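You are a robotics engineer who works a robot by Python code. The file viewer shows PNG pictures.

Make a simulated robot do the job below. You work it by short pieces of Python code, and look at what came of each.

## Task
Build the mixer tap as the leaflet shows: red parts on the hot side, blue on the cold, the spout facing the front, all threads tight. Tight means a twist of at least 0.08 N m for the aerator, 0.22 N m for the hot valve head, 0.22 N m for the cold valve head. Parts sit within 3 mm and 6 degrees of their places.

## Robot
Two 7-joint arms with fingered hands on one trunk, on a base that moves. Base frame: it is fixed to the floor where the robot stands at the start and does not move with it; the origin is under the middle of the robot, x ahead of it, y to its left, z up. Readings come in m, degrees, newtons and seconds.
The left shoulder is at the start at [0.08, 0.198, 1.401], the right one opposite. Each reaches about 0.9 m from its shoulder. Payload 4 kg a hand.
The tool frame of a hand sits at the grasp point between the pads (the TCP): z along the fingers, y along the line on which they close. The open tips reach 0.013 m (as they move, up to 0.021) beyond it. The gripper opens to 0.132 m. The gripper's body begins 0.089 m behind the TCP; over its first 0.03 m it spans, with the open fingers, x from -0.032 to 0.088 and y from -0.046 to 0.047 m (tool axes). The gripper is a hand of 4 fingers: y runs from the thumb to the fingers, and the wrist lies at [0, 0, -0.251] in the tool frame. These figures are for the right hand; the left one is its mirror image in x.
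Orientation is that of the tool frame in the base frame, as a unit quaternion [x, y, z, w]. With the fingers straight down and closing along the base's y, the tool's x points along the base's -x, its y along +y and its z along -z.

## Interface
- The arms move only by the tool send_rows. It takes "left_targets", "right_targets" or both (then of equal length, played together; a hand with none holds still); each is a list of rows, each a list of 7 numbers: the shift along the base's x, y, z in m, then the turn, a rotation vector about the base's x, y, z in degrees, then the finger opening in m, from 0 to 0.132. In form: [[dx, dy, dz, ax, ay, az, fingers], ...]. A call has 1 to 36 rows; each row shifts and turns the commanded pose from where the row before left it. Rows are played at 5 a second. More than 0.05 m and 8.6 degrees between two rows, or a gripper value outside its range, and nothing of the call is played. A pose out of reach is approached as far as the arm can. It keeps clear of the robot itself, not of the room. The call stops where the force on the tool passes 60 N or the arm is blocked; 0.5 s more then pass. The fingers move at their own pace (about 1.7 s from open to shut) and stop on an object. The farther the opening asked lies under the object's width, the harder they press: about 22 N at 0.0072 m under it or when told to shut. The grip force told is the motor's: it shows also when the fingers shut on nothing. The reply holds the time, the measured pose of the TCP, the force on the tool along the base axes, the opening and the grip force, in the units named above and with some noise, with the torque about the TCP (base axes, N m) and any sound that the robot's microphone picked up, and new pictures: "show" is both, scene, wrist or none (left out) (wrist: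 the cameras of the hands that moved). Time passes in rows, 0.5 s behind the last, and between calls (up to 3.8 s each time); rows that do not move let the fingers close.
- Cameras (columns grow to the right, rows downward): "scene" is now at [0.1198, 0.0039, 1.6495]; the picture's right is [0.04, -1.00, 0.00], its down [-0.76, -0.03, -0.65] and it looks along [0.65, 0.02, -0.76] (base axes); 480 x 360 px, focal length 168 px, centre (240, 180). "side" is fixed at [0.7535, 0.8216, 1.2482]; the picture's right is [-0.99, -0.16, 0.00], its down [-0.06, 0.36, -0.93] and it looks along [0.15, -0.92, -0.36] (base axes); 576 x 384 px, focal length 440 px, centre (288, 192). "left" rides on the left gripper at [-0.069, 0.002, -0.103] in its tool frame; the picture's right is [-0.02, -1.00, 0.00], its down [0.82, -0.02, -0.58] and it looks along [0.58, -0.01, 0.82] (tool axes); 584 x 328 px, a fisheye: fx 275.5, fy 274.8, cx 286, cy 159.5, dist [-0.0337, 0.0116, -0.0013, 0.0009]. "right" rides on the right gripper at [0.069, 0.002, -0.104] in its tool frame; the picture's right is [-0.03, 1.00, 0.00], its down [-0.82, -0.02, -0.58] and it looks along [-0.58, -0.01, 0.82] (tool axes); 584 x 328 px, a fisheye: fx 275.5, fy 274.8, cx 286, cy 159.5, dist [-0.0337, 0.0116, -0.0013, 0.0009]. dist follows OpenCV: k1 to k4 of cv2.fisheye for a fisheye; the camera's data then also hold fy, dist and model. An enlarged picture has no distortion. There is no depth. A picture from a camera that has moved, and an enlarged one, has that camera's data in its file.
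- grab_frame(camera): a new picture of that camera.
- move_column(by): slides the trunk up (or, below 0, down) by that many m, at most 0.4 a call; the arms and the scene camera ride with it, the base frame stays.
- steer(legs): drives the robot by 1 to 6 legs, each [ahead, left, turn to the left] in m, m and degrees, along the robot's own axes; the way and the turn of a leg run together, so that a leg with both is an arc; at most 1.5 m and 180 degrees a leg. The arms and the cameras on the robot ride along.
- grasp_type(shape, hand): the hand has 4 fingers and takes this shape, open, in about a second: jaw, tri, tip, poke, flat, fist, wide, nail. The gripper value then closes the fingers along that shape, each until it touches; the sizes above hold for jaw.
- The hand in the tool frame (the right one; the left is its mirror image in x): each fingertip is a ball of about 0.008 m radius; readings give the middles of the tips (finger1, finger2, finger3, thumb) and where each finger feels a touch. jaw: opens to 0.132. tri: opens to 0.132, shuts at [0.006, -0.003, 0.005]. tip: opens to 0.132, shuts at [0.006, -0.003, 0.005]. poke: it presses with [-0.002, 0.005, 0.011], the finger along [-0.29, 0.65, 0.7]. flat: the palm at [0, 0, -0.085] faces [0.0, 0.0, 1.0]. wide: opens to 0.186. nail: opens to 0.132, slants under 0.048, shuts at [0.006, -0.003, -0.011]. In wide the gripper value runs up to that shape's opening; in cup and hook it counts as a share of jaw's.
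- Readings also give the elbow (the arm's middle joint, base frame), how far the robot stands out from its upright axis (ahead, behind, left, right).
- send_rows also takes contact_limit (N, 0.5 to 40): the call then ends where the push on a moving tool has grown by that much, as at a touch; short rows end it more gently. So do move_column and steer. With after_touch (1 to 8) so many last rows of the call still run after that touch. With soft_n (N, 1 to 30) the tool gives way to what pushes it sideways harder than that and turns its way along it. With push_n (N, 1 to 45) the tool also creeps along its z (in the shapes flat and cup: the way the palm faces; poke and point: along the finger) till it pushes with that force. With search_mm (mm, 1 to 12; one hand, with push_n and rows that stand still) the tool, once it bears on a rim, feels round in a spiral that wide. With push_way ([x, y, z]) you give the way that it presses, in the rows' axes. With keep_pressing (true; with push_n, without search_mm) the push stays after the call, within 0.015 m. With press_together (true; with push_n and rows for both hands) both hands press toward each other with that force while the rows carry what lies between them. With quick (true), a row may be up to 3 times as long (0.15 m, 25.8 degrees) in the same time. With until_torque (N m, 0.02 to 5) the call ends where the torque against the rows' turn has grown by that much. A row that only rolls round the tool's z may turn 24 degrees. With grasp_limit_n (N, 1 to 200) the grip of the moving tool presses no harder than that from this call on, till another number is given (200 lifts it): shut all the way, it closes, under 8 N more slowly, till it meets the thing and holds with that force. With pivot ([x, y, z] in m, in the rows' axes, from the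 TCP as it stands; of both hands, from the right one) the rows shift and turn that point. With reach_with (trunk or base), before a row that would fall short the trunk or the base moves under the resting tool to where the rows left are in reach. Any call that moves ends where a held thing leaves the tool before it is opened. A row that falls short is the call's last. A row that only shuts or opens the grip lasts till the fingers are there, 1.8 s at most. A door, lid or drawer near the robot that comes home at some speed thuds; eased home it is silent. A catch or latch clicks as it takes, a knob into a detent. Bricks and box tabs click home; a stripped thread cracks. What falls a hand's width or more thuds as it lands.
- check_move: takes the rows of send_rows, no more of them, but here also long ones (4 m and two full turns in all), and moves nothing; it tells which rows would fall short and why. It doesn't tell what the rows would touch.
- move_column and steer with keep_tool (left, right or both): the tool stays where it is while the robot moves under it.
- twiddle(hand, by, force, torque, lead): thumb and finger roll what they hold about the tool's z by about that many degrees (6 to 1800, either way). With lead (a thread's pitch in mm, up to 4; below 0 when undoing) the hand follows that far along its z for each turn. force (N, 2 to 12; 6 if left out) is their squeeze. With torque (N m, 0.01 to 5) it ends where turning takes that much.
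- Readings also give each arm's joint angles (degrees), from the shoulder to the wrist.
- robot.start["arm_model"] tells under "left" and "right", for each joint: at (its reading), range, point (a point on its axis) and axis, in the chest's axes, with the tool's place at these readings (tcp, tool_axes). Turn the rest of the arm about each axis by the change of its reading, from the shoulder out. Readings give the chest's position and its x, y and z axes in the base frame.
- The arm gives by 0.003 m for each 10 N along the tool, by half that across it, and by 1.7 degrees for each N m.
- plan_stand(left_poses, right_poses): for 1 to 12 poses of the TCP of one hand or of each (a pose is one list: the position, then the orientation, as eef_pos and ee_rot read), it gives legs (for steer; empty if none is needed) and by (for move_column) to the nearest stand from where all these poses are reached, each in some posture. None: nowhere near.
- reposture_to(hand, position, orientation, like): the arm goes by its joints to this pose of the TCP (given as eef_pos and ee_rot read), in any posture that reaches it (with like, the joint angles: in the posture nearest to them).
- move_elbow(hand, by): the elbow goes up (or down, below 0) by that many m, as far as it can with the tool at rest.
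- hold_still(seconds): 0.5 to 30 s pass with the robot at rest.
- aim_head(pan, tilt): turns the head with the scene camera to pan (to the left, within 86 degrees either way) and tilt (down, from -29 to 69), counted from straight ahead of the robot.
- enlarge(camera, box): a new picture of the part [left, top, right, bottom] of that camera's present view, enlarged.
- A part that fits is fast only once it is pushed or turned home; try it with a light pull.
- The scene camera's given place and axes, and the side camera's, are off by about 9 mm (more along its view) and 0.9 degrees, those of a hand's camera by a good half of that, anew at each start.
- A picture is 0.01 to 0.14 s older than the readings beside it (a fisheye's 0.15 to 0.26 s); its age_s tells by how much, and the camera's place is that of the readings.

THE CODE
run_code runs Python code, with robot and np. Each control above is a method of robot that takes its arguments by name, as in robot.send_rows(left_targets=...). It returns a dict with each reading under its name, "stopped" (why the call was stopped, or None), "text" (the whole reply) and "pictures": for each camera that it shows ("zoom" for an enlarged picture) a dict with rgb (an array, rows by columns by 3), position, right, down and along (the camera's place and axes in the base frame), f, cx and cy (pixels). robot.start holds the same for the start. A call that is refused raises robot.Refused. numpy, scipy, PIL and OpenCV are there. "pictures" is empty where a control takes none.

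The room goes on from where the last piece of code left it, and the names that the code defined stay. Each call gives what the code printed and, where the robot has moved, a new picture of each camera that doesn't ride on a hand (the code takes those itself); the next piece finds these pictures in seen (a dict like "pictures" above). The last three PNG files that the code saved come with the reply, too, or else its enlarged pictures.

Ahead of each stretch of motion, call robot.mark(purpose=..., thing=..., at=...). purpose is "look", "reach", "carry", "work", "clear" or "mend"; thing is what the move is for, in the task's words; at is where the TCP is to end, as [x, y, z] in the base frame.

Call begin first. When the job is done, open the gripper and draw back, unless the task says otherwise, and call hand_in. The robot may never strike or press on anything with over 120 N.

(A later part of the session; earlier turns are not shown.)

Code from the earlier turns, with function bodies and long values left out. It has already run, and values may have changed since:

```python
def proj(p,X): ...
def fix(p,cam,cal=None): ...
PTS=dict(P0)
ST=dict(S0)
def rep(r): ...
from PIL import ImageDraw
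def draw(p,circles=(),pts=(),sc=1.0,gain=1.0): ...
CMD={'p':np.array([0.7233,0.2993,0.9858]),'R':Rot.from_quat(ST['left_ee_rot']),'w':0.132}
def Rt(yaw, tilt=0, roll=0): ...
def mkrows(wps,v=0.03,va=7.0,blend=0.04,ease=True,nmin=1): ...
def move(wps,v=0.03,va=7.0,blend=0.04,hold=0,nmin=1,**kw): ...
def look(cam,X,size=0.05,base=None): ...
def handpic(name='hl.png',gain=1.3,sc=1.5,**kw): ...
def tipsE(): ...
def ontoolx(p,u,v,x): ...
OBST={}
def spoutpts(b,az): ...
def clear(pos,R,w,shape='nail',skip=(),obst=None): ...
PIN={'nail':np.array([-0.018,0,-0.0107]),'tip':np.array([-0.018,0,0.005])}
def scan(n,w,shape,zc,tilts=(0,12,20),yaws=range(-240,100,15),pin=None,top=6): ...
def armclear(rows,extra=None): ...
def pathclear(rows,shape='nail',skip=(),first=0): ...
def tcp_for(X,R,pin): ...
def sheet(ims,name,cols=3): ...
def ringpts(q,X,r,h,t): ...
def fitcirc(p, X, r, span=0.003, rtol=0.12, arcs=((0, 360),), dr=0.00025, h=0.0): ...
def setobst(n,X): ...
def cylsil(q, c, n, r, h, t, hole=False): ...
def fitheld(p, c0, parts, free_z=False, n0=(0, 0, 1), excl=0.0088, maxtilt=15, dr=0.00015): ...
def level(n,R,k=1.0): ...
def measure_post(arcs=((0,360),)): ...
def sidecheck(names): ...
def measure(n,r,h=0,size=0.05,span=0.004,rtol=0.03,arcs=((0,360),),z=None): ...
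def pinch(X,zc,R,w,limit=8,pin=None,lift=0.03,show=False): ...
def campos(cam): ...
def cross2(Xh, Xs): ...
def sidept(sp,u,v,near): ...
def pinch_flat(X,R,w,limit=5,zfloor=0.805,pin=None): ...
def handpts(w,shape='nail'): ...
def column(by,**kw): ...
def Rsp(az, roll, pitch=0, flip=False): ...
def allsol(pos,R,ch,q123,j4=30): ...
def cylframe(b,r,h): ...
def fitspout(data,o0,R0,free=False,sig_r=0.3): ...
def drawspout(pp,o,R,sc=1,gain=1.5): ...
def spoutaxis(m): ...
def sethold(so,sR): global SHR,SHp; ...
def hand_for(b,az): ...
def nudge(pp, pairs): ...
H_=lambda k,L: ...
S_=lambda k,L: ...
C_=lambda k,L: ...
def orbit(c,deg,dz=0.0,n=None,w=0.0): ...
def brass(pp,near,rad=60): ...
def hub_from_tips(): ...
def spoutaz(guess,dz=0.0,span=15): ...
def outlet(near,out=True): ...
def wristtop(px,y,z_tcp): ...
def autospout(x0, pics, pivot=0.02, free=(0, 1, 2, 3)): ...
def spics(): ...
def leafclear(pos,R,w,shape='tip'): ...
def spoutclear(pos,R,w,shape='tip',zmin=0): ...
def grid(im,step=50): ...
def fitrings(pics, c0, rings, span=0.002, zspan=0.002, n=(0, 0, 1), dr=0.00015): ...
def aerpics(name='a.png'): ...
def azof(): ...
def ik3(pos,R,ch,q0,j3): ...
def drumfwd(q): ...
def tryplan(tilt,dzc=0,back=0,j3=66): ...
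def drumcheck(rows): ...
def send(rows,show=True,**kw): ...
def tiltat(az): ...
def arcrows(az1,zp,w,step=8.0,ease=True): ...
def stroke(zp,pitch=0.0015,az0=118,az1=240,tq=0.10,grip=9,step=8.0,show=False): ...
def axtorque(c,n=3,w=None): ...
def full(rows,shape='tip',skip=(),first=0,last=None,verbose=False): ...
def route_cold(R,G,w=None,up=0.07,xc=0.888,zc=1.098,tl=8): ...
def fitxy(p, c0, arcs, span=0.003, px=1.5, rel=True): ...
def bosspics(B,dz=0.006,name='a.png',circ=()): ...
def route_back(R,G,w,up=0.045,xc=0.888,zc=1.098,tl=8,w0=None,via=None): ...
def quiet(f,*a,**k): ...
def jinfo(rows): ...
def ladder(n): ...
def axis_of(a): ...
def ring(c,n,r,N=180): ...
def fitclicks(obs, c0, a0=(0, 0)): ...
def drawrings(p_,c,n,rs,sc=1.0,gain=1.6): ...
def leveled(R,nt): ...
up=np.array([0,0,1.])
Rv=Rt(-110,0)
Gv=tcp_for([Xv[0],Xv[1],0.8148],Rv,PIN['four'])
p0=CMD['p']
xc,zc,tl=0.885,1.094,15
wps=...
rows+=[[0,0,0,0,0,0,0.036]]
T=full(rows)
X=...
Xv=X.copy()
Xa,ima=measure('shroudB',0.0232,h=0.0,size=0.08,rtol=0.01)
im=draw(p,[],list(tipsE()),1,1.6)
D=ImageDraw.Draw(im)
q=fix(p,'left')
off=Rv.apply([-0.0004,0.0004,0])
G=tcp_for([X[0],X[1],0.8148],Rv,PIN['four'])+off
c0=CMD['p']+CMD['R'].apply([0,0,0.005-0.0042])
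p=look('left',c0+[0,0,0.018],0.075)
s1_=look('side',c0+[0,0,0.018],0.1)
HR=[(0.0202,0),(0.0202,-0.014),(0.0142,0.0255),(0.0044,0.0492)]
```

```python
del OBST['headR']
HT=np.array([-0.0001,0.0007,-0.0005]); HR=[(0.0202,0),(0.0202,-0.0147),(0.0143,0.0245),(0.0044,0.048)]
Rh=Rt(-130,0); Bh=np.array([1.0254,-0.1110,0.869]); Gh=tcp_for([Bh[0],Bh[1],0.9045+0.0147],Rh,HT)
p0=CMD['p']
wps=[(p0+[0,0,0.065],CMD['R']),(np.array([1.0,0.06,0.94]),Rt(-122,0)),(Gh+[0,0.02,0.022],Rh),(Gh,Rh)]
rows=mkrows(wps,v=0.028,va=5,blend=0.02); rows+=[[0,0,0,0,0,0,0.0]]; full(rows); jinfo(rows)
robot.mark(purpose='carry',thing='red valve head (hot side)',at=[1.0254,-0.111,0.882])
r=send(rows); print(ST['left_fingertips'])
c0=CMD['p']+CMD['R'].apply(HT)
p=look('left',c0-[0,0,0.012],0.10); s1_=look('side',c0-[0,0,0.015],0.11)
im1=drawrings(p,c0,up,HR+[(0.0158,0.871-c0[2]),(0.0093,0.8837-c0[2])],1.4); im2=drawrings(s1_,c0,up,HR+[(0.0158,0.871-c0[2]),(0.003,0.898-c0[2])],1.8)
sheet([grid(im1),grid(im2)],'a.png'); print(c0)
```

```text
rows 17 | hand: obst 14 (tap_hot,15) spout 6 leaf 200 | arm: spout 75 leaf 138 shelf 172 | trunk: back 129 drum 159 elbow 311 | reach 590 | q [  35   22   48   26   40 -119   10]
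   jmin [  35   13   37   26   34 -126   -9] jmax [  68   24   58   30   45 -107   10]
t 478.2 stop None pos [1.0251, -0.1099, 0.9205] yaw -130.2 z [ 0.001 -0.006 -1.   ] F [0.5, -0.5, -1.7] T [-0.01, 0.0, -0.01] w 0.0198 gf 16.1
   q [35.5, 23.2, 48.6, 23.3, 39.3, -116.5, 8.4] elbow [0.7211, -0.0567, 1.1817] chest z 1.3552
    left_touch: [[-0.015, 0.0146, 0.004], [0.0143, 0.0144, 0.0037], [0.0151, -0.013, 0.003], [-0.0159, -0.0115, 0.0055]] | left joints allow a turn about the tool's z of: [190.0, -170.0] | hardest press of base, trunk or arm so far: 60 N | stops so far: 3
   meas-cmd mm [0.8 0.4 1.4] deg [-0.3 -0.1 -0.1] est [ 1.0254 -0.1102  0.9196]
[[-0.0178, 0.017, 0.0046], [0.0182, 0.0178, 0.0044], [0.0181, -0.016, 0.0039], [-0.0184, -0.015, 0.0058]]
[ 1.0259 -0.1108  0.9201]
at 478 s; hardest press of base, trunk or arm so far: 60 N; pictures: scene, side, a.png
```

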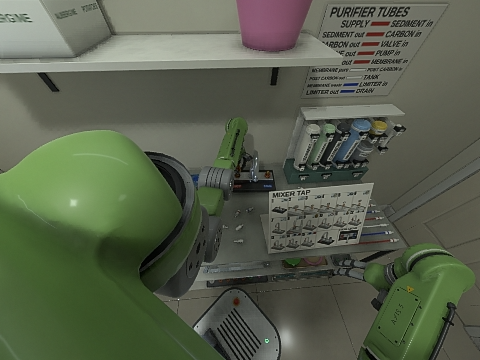

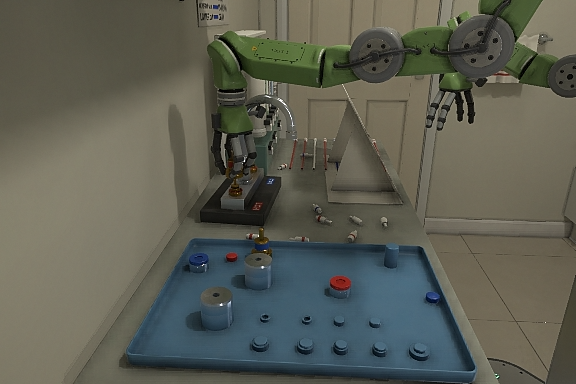

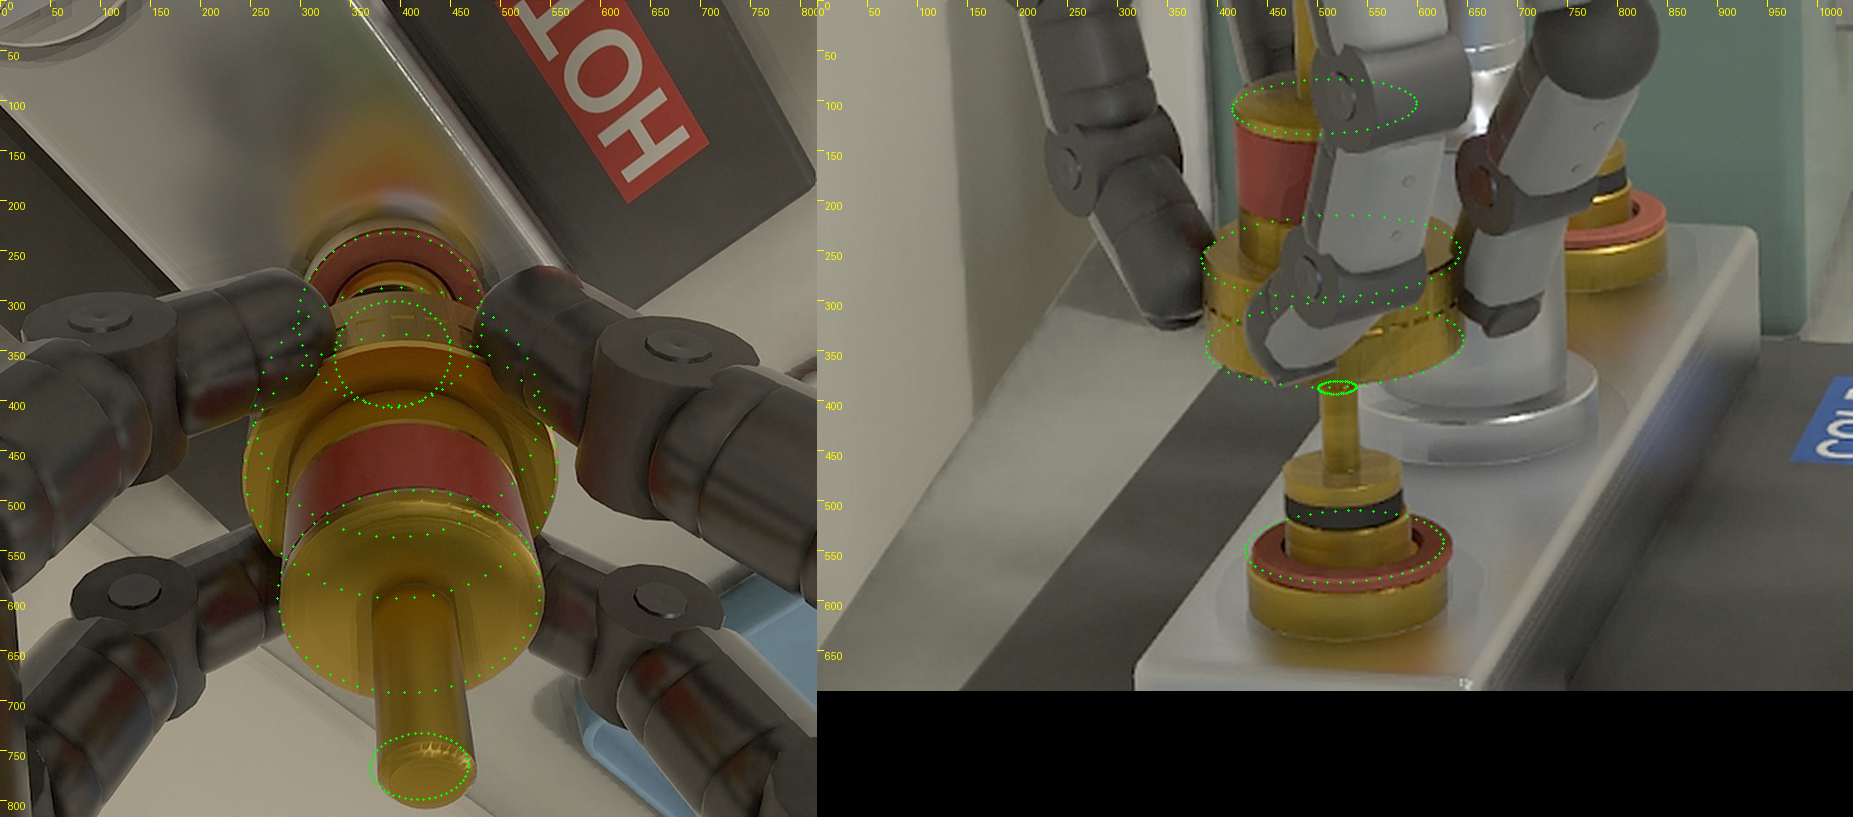

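```python
p0=CMD['p'].copy(); d=np.array([-0.0007,-0.0001,0])
r=move([(p0+d+[0,0,-0.004],Rh),(p0+d+[0,0,-0.030],Rh)],v=0.004,blend=0.002,contact_limit=2.5)
if not r['stopped']: r=move([(p0+d+[0,0,-0.043],Rh)],v=0.0016,contact_limit=2.5)
def headpics(B,name='a.png'):
    c0=CMD['p']+CMD['R'].apply(HT); print('skirt top',c0,'bottom %.4f'%(c0[2]-0.0147))
    p=look('left',c0+[0,0,0.0],0.09); s1_=look('side',B+[0,0,0.016],0.09)
    sheet([grid(drawrings(p,c0,up,HR,1.2)),grid(drawrings(s1_,c0,up,HR+[(0.0158,0.8617-c0[2])],1.8))],name); return p,s1_
headpics(Bh);
```

```text
t 480.7 stop None pos [1.0242, -0.11, 0.8899] yaw -130.2 z [-0.002  0.004 -1.   ] F [-0.6, 0.8, -1.0] T [-0.01, 0.0, 0.02] w 0.0197 gf 15.8
   q [35.2, 24.4, 43.7, 23.4, 36.1, -111.4, 6.0] elbow [0.7209, -0.0588, 1.1716] chest z 1.3552
    left_touch: [[-0.015, 0.0143, 0.0039], [0.0147, 0.0134, 0.0037], [0.0148, -0.0127, 0.0041], [-0.016, -0.0109, 0.0051]] | left joints allow a turn about the tool's z of: [180.0, -170.0] | hardest press of base, trunk or arm so far: 60 N | stops so far: 3
   meas-cmd mm [-0.2  0.1  0.6] deg [ 0.2  0.1 -0.1] est [ 1.0246 -0.1103  0.8898]
t 482.7 stop stopped in row 8 (left hand): the force on the tool changed by as much as was asked; the commanded pose now lies on the row's line, as far along as the tool got pos [1.0244, -0.11, 0.8832] yaw -130.2 z [-0.002  0.004 -1.   ] F [2.2, 1.6, -1.0] T [-0.01, -0.03, 0.01] w 0.0196 gf 15.7
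   q [35.2, 24.7, 42.3, 23.4, 35.4, -110.0, 5.2] elbow [0.7205, -0.0598, 1.1716] chest z 1.3552
    left_touch: [[-0.0155, 0.0139, 0.0044], [0.0148, 0.0137, 0.0041], [0.015, -0.0129, 0.0038], [-0.0161, -0.0106, 0.0052]] | left joints allow a turn about the tool's z of: [180.0, -170.0] | hardest press of base, trunk or arm so far: 60 N | stops so far: 3 | stopped in row 8 (left hand): the force on the tool changed by as much as was asked; the commanded pose now lies on the row's line, as far along as the tool got
   meas-cmd mm [-0.   0.2  6.6] deg [ 0.2  0.1 -0.1] est [ 1.0247 -0.1101  0.8832]
skirt top [ 1.0252 -0.1107  0.8837] bottom 0.8690
at 483 s; hardest press of base, trunk or arm so far: 60 N; pictures: scene, side, a.png
```

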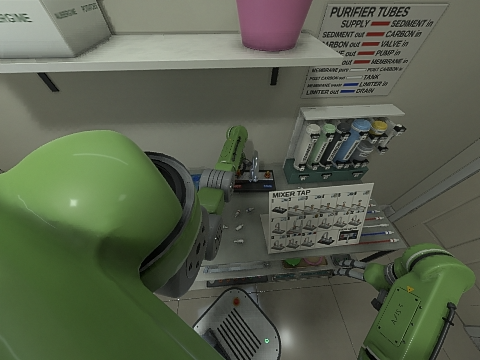

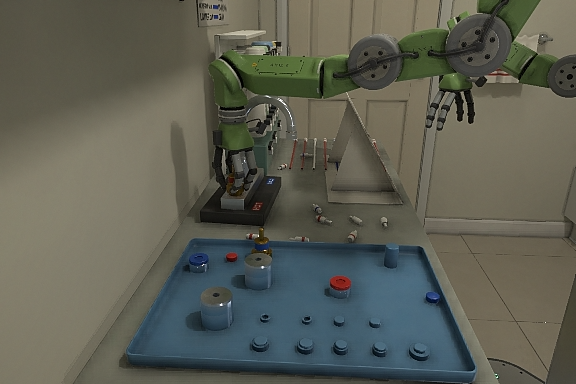

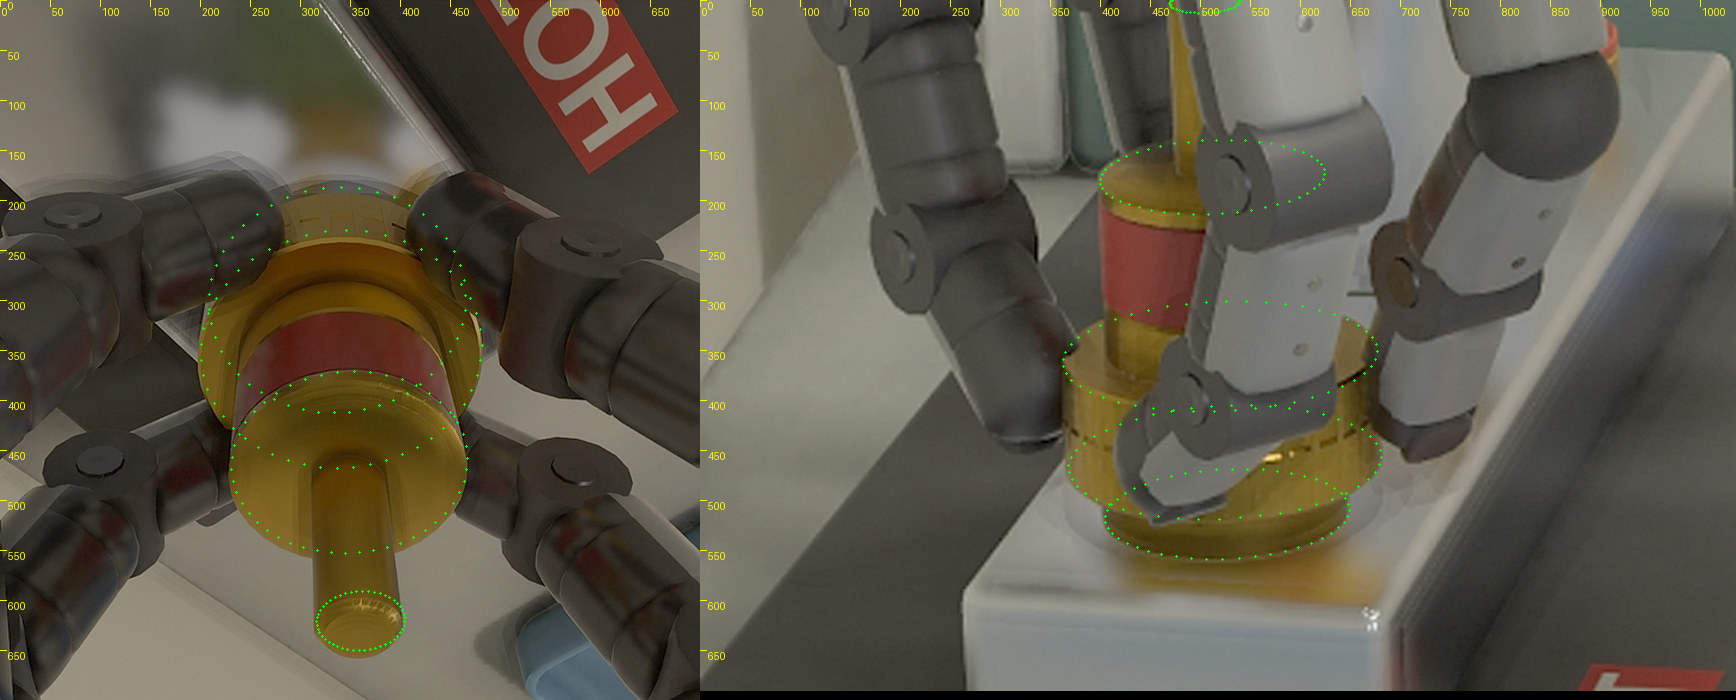

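```python
AH=np.array([1.0256,-0.1105,0])
robot.mark(purpose='work',thing='red valve head (hot side)',at=[1.0256,-0.1105,0.879])
def spin(A,yaw1,z1,w,step=8.0,ht=None,ease=True):
    # vertical hand: rows that turn to yaw1 and bring the tool point ht onto the axis A
    ht=np.zeros(3) if ht is None else ht*[1,1,0]
    y0=CMD['yaw']; n=int(np.ceil(abs(yaw1-y0)/step+(1.1 if ease else 0))); vel=np.ones(n)
    if ease and n>2: vel[0]=vel[-1]=0.45
    s=np.cumsum(vel)/vel.sum(); p0,R0=CMD['p'].copy(),CMD['R']; z0=p0[2]; e0=(p0+R0.apply(ht)-A)*[1,1,0]; rows=[]
    for t in s:
        R=Rt(y0+(yaw1-y0)*t,0); p=A*[1,1,0]+[0,0,z0+(z1-z0)*t]+e0*max(0,1-t*4)-R.apply(ht)
        rows.append([float(x) for x in list(p-p0)+list(np.degrees((R*R0.inv()).as_rotvec()))+[w]]); p0,R0=p,R
    return rows
def getyaw(near):
    x=CMD['R'].apply([-1,0,0]); y=np.degrees(np.arctan2(x[1],x[0])); CMD['yaw']=y+360*np.round((near-y)/360); return CMD['yaw']
print(getyaw(-130))
rows=spin(AH,-298,CMD['p'][2],0.0,ht=HT); full(rows,skip=('tap_hot',)); jinfo(rows)
z0=CMD['p'][2]
r=send(rows,push_n=2.5,until_torque=0.15); print(getyaw(-298),'sank',z0-CMD['p'][2])
headpics(Bh);
```

```text
-130.12920929872413
rows 23 | hand: obst 9 (body,0) spout 19 leaf 204 | arm: spout 53 leaf 128 shelf 230 | trunk: back 165 drum 188 elbow 337 | reach 589 | q [  35   29   25   42   40 -119 -158]
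   jmin [  35   25   25   24   36 -119 -158] jmax [  35   29   42   42   40 -110    2]
t 487.8 stop None pos [1.0271, -0.111, 0.8819] yaw 62.0 z [-0.002  0.008 -1.   ] F [1.1, 3.3, -0.5] T [0.02, 0.0, 0.01] w 0.0193 gf 16.6
   q [35.0, 29.0, 26.5, 39.9, 39.0, -117.4, -158.5] elbow [0.7195, -0.0614, 1.1439] chest z 1.3561
    left_touch: [[-0.0151, 0.0145, 0.0045], [0.0151, 0.0141, 0.0042], [0.0155, -0.0118, 0.004], [-0.0158, -0.0108, 0.0052]] | left joints allow a turn about the tool's z of: [10.0, -340.0] | hardest press of base, trunk or arm so far: 60 N | stops so far: 3
   meas-cmd mm [ 0.8  0.1 -1.7] deg [0.4 0.1 0.1] est [ 1.0269 -0.1108  0.8815]
-297.9296362438679 sank 0.0017236502340778337
skirt top [ 1.0264 -0.1104  0.882 ] bottom 0.8673
at 488 s; hardest press of base, trunk or arm so far: 60 N; pictures: scene, side, a.png
```

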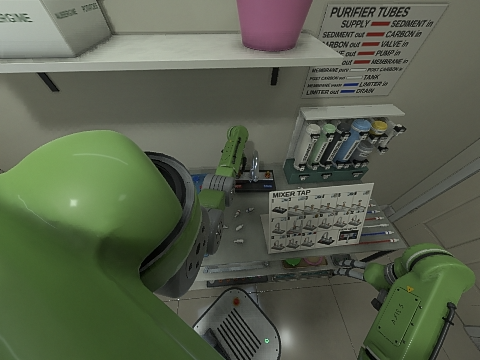

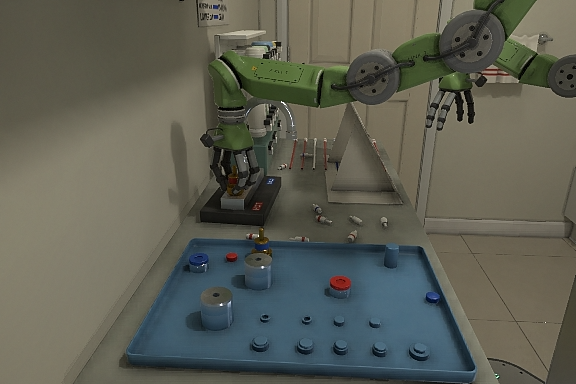

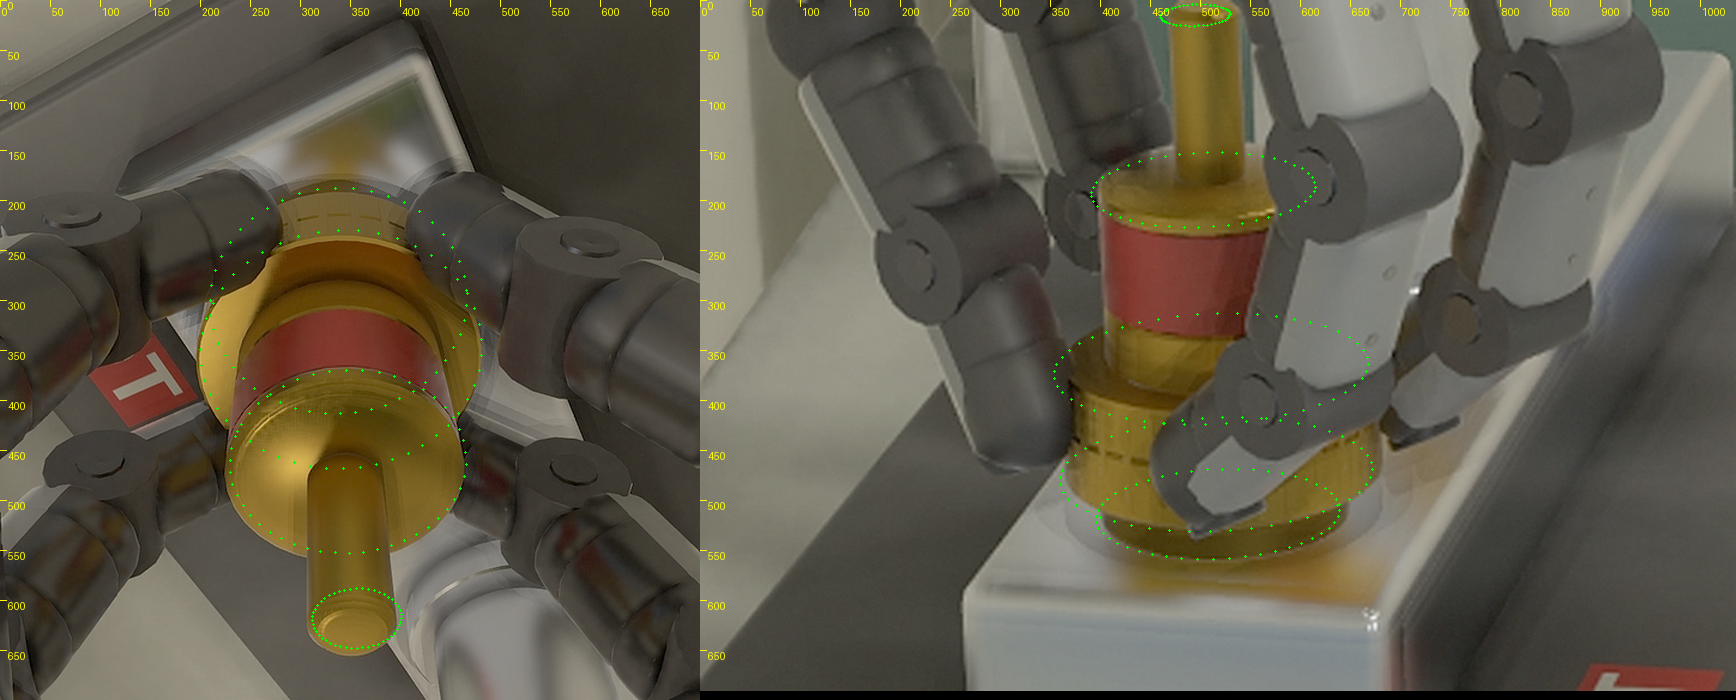

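```python
AH=np.array([1.0257,-0.1102,0])
def hstroke(A,z,y0,y1,pitch=0.002,tq=0.15,grip=16,step=16,show=False):
    getyaw(CMD['yaw'])
    rows=[[0,0,0,0,0,0,0.035]]+spin(A,y0,z,0.035,step=22)
    r=send(rows,show=show); getyaw(y0)
    if r['stopped'] or 'leant' in r['text']: rep(r); r['stopped']=r['stopped'] or 'leant'; return r
    r=send([[0,0,0,0,0,0,0.0]],show=show,grasp_limit_n=grip); print('grip F',ST['left_force'],'gf',ST['left_grip_force'],[t[1] for t in ST['left_fingertips']])
    r=send(spin(A,y1,z-pitch*abs(y1-y0)/360,0.0,step=step),until_torque=tq); getyaw((y0+y1)/2)
    return r
ZT=0.8830
try:
    r=hstroke(AH,ZT,-132,-300,show=True); ZT-=0.00093
    headpics(Bh)
except robot.Refused as e: print('REFUSED',e)
```

```text
t 491.0 stop None pos [1.0252, -0.1109, 0.8821] yaw -132.1 z [-0.002  0.004 -1.   ] F [0.4, 0.0, -0.2] T [0.02, 0.0, -0.02] w 0.0356 gf 0.0
   q [35.2, 25.2, 43.7, 20.3, 34.6, -108.4, 2.5] elbow [0.7244, -0.0585, 1.1748] chest z 1.3534
    left joints allow a turn about the tool's z of: [180.0, -170.0] | hardest press of base, trunk or arm so far: 60 N | stops so far: 3
   meas-cmd mm [ 0.1 -1.1 -1.4] deg [ 0.2  0.1 -0. ] est [ 1.0257 -0.1107  0.8823]
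t 492.1 stop None pos [1.0246, -0.1117, 0.8811] yaw -132.4 z [-0.003  0.001 -1.   ] F [0.2, 0.2, -0.5] T [0.0, 0.0, 0.05] w 0.0222 gf 11.7
   q [35.2, 25.2, 43.7, 20.4, 34.6, -108.4, 2.2] elbow [0.7244, -0.0585, 1.1748] chest z 1.3534
    left_mean force: [0.03, 0.08, -0.22] | left_touch: [[-0.0149, 0.0132, 0.0056], [0.0143, 0.0145, 0.0061], [0.0149, -0.014, 0.0046], [-0.014, -0.0147, 0.0038]] | left joints allow a turn about the tool's z of: [180.0, -170.0] | hardest press of base, trunk or arm so far: 60 N | stops so far: 3
   meas-cmd mm [-0.3 -0.6 -1.1] deg [ 0.   0.1 -0.3] est [ 1.0256 -0.1109  0.8819]
grip F [0.2, 0.2, -0.5] gf 11.7 [0.0187, 0.0181, -0.0171, -0.0177]
t 495.1 stop None pos [1.0255, -0.1105, 0.8799] yaw 60.2 z [-0.007  0.    -1.   ] F [1.0, -0.1, -0.2] T [0.0, -0.05, 0.03] w 0.0211 gf 15.8
   q [35.3, 28.1, 28.8, 38.0, 39.3, -117.0, -160.9] elbow [0.7218, -0.059, 1.1438] chest z 1.3543
    left_touch: [[-0.015, 0.0123, 0.0037], [0.0138, 0.0139, 0.0046], [0.0158, -0.0137, 0.0049], [-0.015, -0.0131, 0.0043]] | left joints allow a turn about the tool's z of: [10.0, -340.0] | hardest press of base, trunk or arm so far: 60 N | stops so far: 3
   meas-cmd mm [-0.1 -0.3 -1.8] deg [0.  0.5 0.2] est [ 1.0257 -0.1103  0.8815]
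skirt top [ 1.0251 -0.1099  0.882 ] bottom 0.8673
at 495 s; hardest press of base, trunk or arm so far: 60 N; pictures: scene, side, a.png
```

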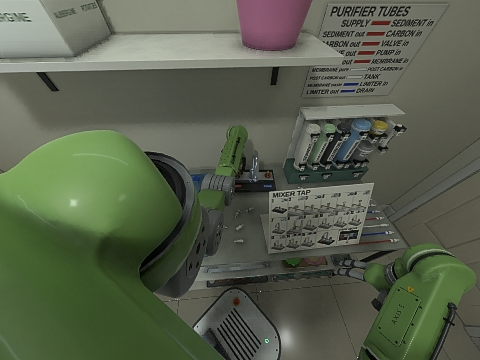

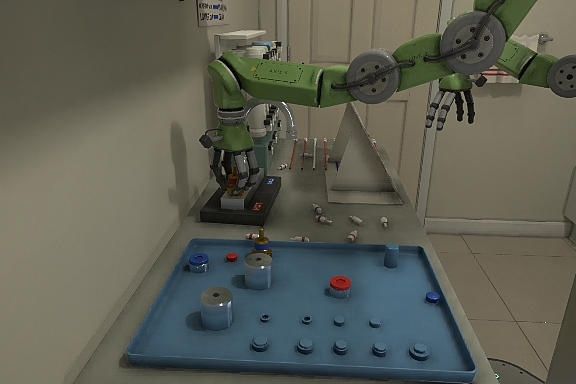

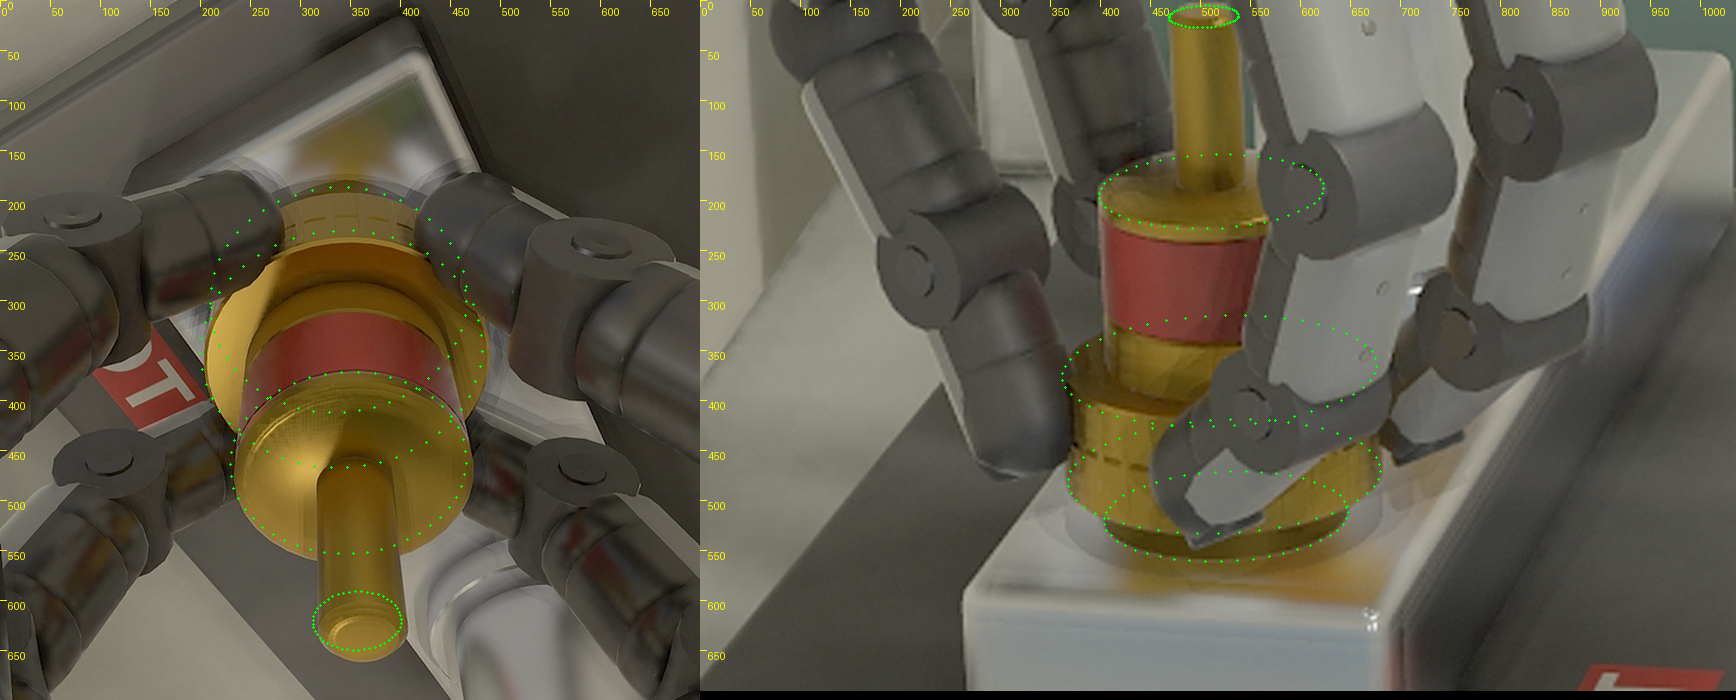

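```python
ZT=0.8819; ims=[]; TURN=336
for k in range(3):
    r=hstroke(AH,ZT,-132,-300,pitch=0.0015,tq=0.11,step=15); ZT-=0.0007; TURN+=-132-CMD['yaw']
    ims.append(grid(draw(look('side',Bh+[0,0,0.016],0.09),[(Bh-[0,0,0.0073],0.0158)],[],1.1,1.5)))
    if r['stopped'] or 'leant' in r['text'] or abs(ST['left_torque'][2])>0.1: break
print(TURN); sheet(ims,'a.png',3)
```

```text
grip F [1.9, 0.9, -0.6] gf 10.5 [0.0164, 0.0179, -0.0189, -0.0168]
t 503.0 stop None pos [1.0257, -0.1099, 0.8817] yaw 59.8 z [-0.008 -0.002 -1.   ] F [-1.7, 0.6, 0.3] T [-0.04, 0.02, 0.02] w 0.0211 gf 10.9
   q [35.3, 28.2, 28.7, 38.2, 39.5, -117.3, -160.9] elbow [0.7238, -0.0562, 1.1466] chest z 1.3534
    left_touch: [[-0.0136, 0.0141, 0.0039], [0.0151, 0.0133, 0.005], [0.0135, -0.0141, 0.0052], [-0.016, -0.0119, 0.0039]] | left joints allow a turn about the tool's z of: [10.0, -340.0] | hardest press of base, trunk or arm so far: 60 N | stops so far: 3
   meas-cmd mm [-0.1 -0.  -0.2] deg [-0.1  0.4 -0. ] est [ 1.0257 -0.1102  0.8812]
grip F [0.4, -0.1, -0.3] gf 16.2 [0.0175, 0.0182, -0.0169, -0.016]
t 510.4 stop None pos [1.0256, -0.1108, 0.881] yaw 60.0 z [-0.006 -0.001 -1.   ] F [1.9, -0.1, 0.1] T [-0.03, -0.07, 0.05] w 0.0205 gf 15.3
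   q [35.3, 27.8, 29.8, 37.2, 39.1, -116.7, -161.2] elbow [0.7192, -0.055, 1.1439] chest z 1.3525
    left_touch: [[-0.0144, 0.0134, 0.0041], [0.0141, 0.0138, 0.003], [0.0145, -0.0137, 0.0043], [-0.0152, -0.0118, 0.0042]] | left joints allow a turn about the tool's z of: [10.0, -340.0] | hardest press of base, trunk or arm so far: 60 N | stops so far: 3
   meas-cmd mm [ 0.3 -0.   0. ] deg [-0.   0.4  0.1] est [ 1.0258 -0.1102  0.8805]
grip F [0.5, -0.9, 0.5] gf 15.7 [0.0179, 0.0175, -0.0171, -0.0175]
t 517.9 stop None pos [1.0249, -0.1105, 0.8804] yaw 59.7 z [-0.007  0.    -1.   ] F [-0.8, 0.1, 0.4] T [0.04, -0.04, 0.02] w 0.0214 gf 16.3
   q [35.3, 28.5, 27.8, 38.3, 39.1, -116.6, -161.5] elbow [0.7216, -0.0602, 1.1448] chest z 1.3552
    left_touch: [[-0.0146, 0.014, 0.005], [0.0146, 0.0134, 0.0041], [0.0153, -0.0132, 0.0042], [-0.0157, -0.0129, 0.0037]] | left joints allow a turn about the tool's z of: [10.0, -340.0] | hardest press of base, trunk or arm so far: 60 N | stops so far: 3
   meas-cmd mm [-0.7 -0.7 -0. ] deg [-0.   0.4 -0.2] est [ 1.0256 -0.1103  0.8798]
840.0524415306638
at 518 s; hardest press of base, trunk or arm so far: 60 N; pictures: scene, side, a.png
```

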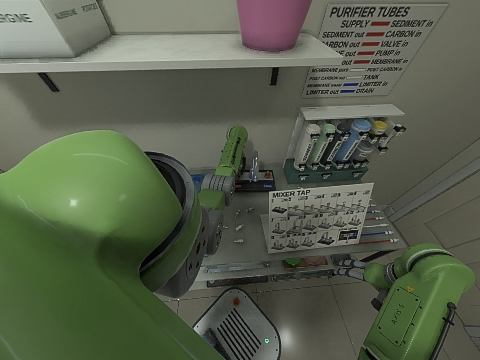

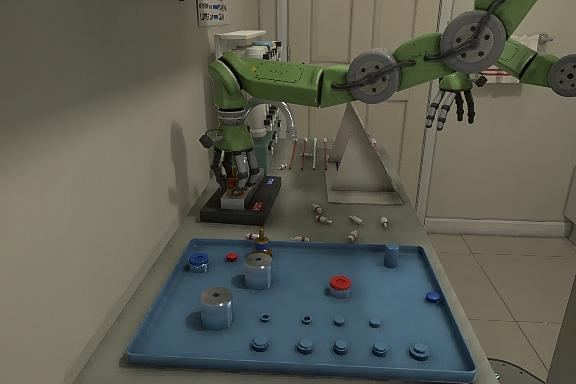

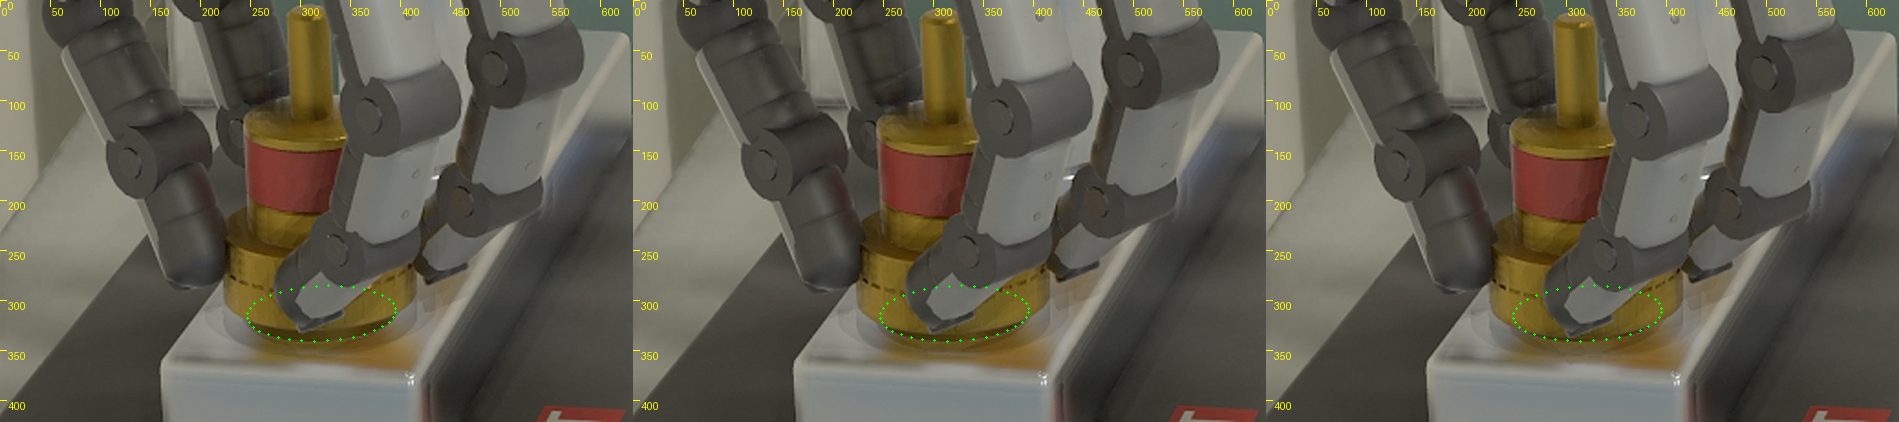

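```python
ZT=0.8794; ims=[]
for k in range(2):
    r=hstroke(AH,ZT,-132,-300,pitch=0.0017,tq=0.12,step=10,grip=20); ZT-=0.0008; TURN+=-132-CMD['yaw']
    ims.append(grid(draw(look('side',Bh+[0,0,0.016],0.09),[(Bh-[0,0,0.0073],0.0158)],[],1.1,1.5)))
    if r['stopped'] or 'leant' in r['text'] or abs(ST['left_torque'][2])>0.1: break
print(TURN,CMD['yaw']); sheet(ims,'a.png',3)
```

```text
grip F [-0.5, -0.5, 0.0] gf 13.6 [0.0182, 0.017, -0.017, -0.0172]
t 527.2 stop None pos [1.0252, -0.1108, 0.8782] yaw 60.0 z [-0.012  0.005 -1.   ] F [0.6, -0.9, -0.9] T [0.05, -0.03, 0.0] w 0.0192 gf 14.5
   q [35.2, 28.3, 28.5, 38.0, 39.2, -117.1, -160.9] elbow [0.7231, -0.0591, 1.1433] chest z 1.3523
    left_touch: [[-0.0148, 0.014, 0.0048], [0.0149, 0.013, 0.0051], [0.0155, -0.013, 0.0055], [-0.0144, -0.0123, 0.0045]] | left joints allow a turn about the tool's z of: [10.0, -340.0] | hardest press of base, trunk or arm so far: 60 N | stops so far: 3
   meas-cmd mm [ 0.  -0.7 -0.6] deg [0.2 0.7 0. ] est [ 1.0257 -0.1103  0.8785]
grip F [0.7, -0.5, 0.6] gf 19.8 [0.018, 0.0168, -0.0167, -0.0169]
t 535.3 stop stopped in row 14 (left hand): the torque grew by the amount asked; the commanded pose is now the measured one pos [1.0256, -0.1114, 0.8778] yaw 117.6 z [-0.004 -0.002 -1.   ] F [1.9, -1.8, 1.0] T [0.02, -0.05, -0.19] w 0.0211 gf 20.0
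   q [35.3, 26.4, 35.6, 30.6, 37.5, -113.3, -105.3] elbow [0.722, -0.0565, 1.1523] chest z 1.3508
    left_touch: [[-0.014, 0.014, 0.0044], [0.0143, 0.0117, 0.003], [0.0154, -0.0126, 0.0062], [-0.0167, -0.0138, 0.0033]] | left joints allow a turn about the tool's z of: [70.0, -280.0] | hardest press of base, trunk or arm so far: 60 N | stops so far: 3 | stopped in row 14 (left hand): the torque grew by the amount asked; the commanded pose is now the measured one
   meas-cmd mm [-0.1 -1.2  0.3] deg [ 0.   0.3 57.7] est [ 1.0256 -0.1114  0.8781]
1118.302016398499 -242.26679724450452
at 535 s; hardest press of base, trunk or arm so far: 60 N; pictures: scene, side, a.png
```

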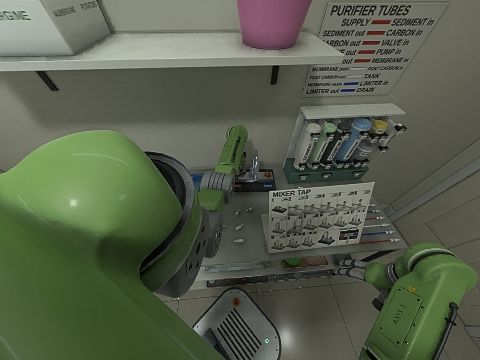

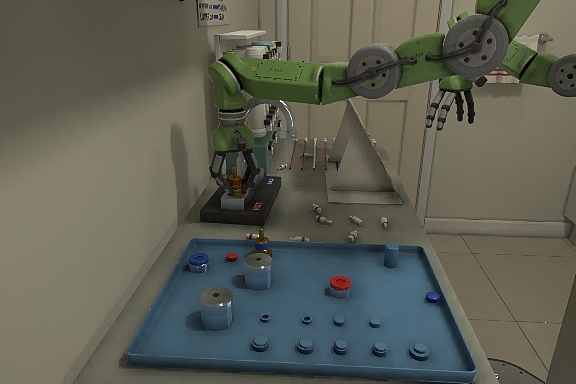

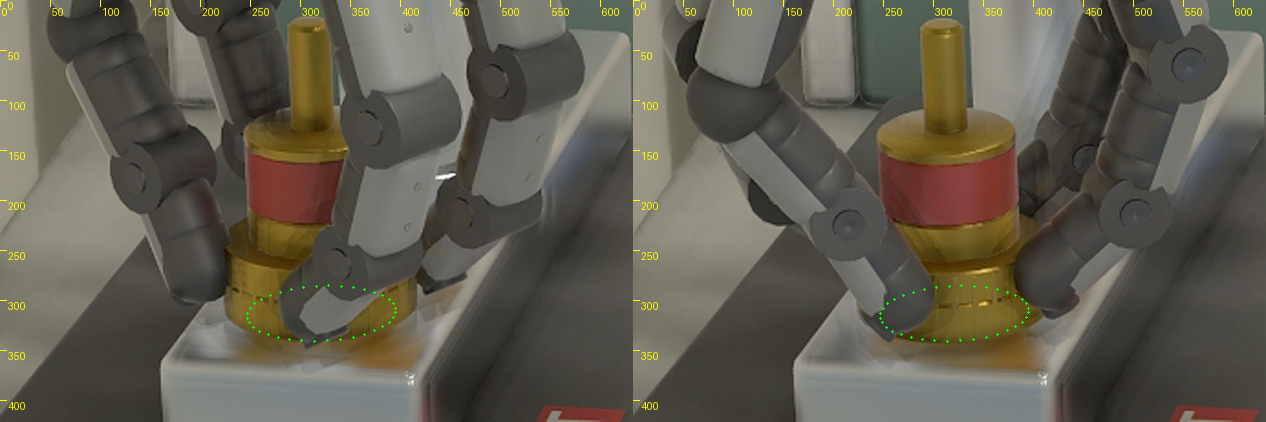

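```python
def creep(A,deg,tq,step=1.5):
    r=send(spin(A,CMD['yaw']-deg,CMD['p'][2],0.0,step=step,ease=False),until_torque=tq); getyaw(CMD['yaw']); print('yaw',CMD['yaw'],'Tz',ST['left_torque'][2]); return r
AHc=CMD['p']*[1,1,0]+[0.0002,0.0,0]
r=creep(AHc,9,0.48)
```

```text
t 537.4 stop None pos [1.0255, -0.1113, 0.8778] yaw 109.8 z [-0.003 -0.    -1.   ] F [2.1, -3.3, 0.3] T [-0.01, -0.02, 0.4] w 0.0209 gf 20.2
   q [35.3, 26.2, 35.1, 31.8, 37.6, -113.7, -113.0] elbow [0.7221, -0.0586, 1.1507] chest z 1.3507
    left_touch: [[-0.0141, 0.0136, 0.0048], [0.0142, 0.0122, 0.005], [0.0153, -0.013, 0.0041], [-0.0165, -0.0133, 0.0038]] | left joints allow a turn about the tool's z of: [60.0, -290.0] | hardest press of base, trunk or arm so far: 60 N | stops so far: 3
   meas-cmd mm [-0.5  0.2 -0.6] deg [-0.   0.2  1.1] est [ 1.0256 -0.1113  0.8778]
yaw -250.5932263403302 Tz 0.4
at 537 s; hardest press of base, trunk or arm so far: 60 N; pictures: scene, side
```

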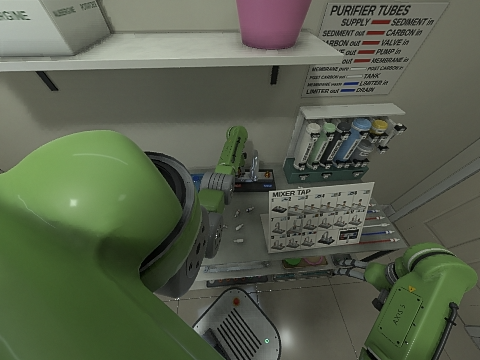

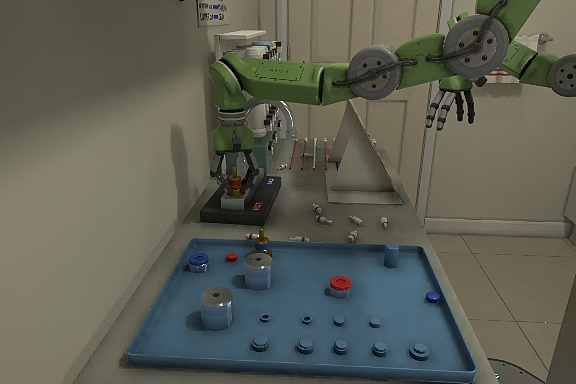

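```python
OBST['tap_hot']=[(1.0256,-0.1105,0.0203,0.8785),(1.0256,-0.1105,0.0143,0.904),(1.0256,-0.1105,0.0044,0.9275)]
robot.mark(purpose='clear',thing='red valve head (hot side)',at=[float(x) for x in CMD['p']+[0,0,0.07]])
r=send([[0,0,0,0,0,0,0.036]])
Rv=Rt(-85,0); Xv=PTS['headB']; Gv=tcp_for([Xv[0],Xv[1],0.8148],Rv,PIN['four'])
p0=CMD['p']
wps=[(p0+[0,0,0.062],Rt(-240,0)),(p0+[-0.025,0.055,0.075],Rt(-190,0)),(Gv+[0.02,-0.04,0.115],Rt(-125,0)),(Gv+[0,0,0.085],Rt(-92,0)),(Gv+[0,0,0.052],Rv)]
rows=mkrows(wps,v=0.03,va=8,blend=0.02); rows+=[[0,0,0,0,0,0,0.036]]; T=full(rows); jinfo(rows); print(T[:,1].round(),T[:,0].round(),np.linalg.norm(np.array(rows)[:,3:6],axis=1).max())
if T[:,1].min()>=12 and T[:,5:9].min()>18 and T[:,0].min()>2.5:
    robot.mark(purpose='reach',thing='blue valve head',at=[float(x) for x in Gv])
    r=send(rows)
    HEAD=[(0.0202,0,-100,100),(0.0202,-0.0147,-70,70),(0.0143,0.0245,-180,180)]
    c0=np.array([Xv[0],Xv[1],0.8198]); p=look('left',c0+[0,0,0.015],0.08); X,s,im=fitxy(p,c0,HEAD,0.003); print(X,X-c0,s)
    sheet([handpic(None,sc=1.3),im,draw(look('side',Bh+[0,0,0.025],0.1),[],[],1.0,1.5)],'a.png')
```

```text
t 538.8 stop None pos [1.0242, -0.11, 0.8785] yaw 109.1 z [-0.004  0.001 -1.   ] F [0.4, -0.3, 0.2] T [0.01, -0.02, -0.01] w 0.0359 gf 0.1
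   q [35.3, 26.2, 35.0, 31.7, 37.6, -113.8, -113.6] elbow [0.7251, -0.0565, 1.1522] chest z 1.351
    left_mean force: [0.6, -1.31, 0.48] | left joints allow a turn about the tool's z of: [60.0, -290.0] | hardest press of base, trunk or arm so far: 60 N | stops so far: 3
   meas-cmd mm [-1.   1.5  0.2] deg [ 0.1  0.1 -0.2] est [ 1.0252 -0.1107  0.8779]
rows 25 | hand: obst 4 (tap_hot,0) spout 23 leaf 218 | arm: spout 58 leaf 131 shelf 161 | trunk: back 89 drum 86 elbow 237 | reach 584 | q [  57  -11   78   24   36 -111   29]
   jmin [  35  -12   37   24   36 -127 -110] jmax [  57   25   83   32   45 -111   29]
[ 23.  25.  27.  31.  38.  43.  49.  55.  64.  75.  88. 102. 115. 124. 127. 130. 135. 140. 145. 152. 160. 168. 168. 168. 168.] [ 4. 10. 18. 15. 11.  9. 10. 14. 21. 29. 40. 51. 63. 75. 76. 66. 58. 52. 45. 38. 34. 30. 21. 19. 19.] 7.703703703703726
t 544.1 stop None pos [0.924, 0.0748, 0.8716] yaw -85.4 z [-0.01  -0.002 -1.   ] F [-0.4, -0.5, 1.0] T [0.0, -0.02, -0.02] w 0.036 gf 0.2
   q [57.1, -9.2, 77.5, 21.6, 35.6, -109.9, 28.2] elbow [0.6269, 0.0132, 1.1623] chest z 1.355
    left joints allow a turn about the tool's z of: [210.0, -140.0] | hardest press of base, trunk or arm so far: 60 N | stops so far: 3
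   meas-cmd mm [ 1.2  0.8 -0.1] deg [-0.1  0.5 -0.3] est [0.9234 0.0747 0.8717]
[0.9231 0.0727 0.8198] [ 0.0003 -0.0016  0.    ] 5.413950502505032
at 544 s; hardest press of base, trunk or arm so far: 60 N; pictures: scene, side, a.png
```

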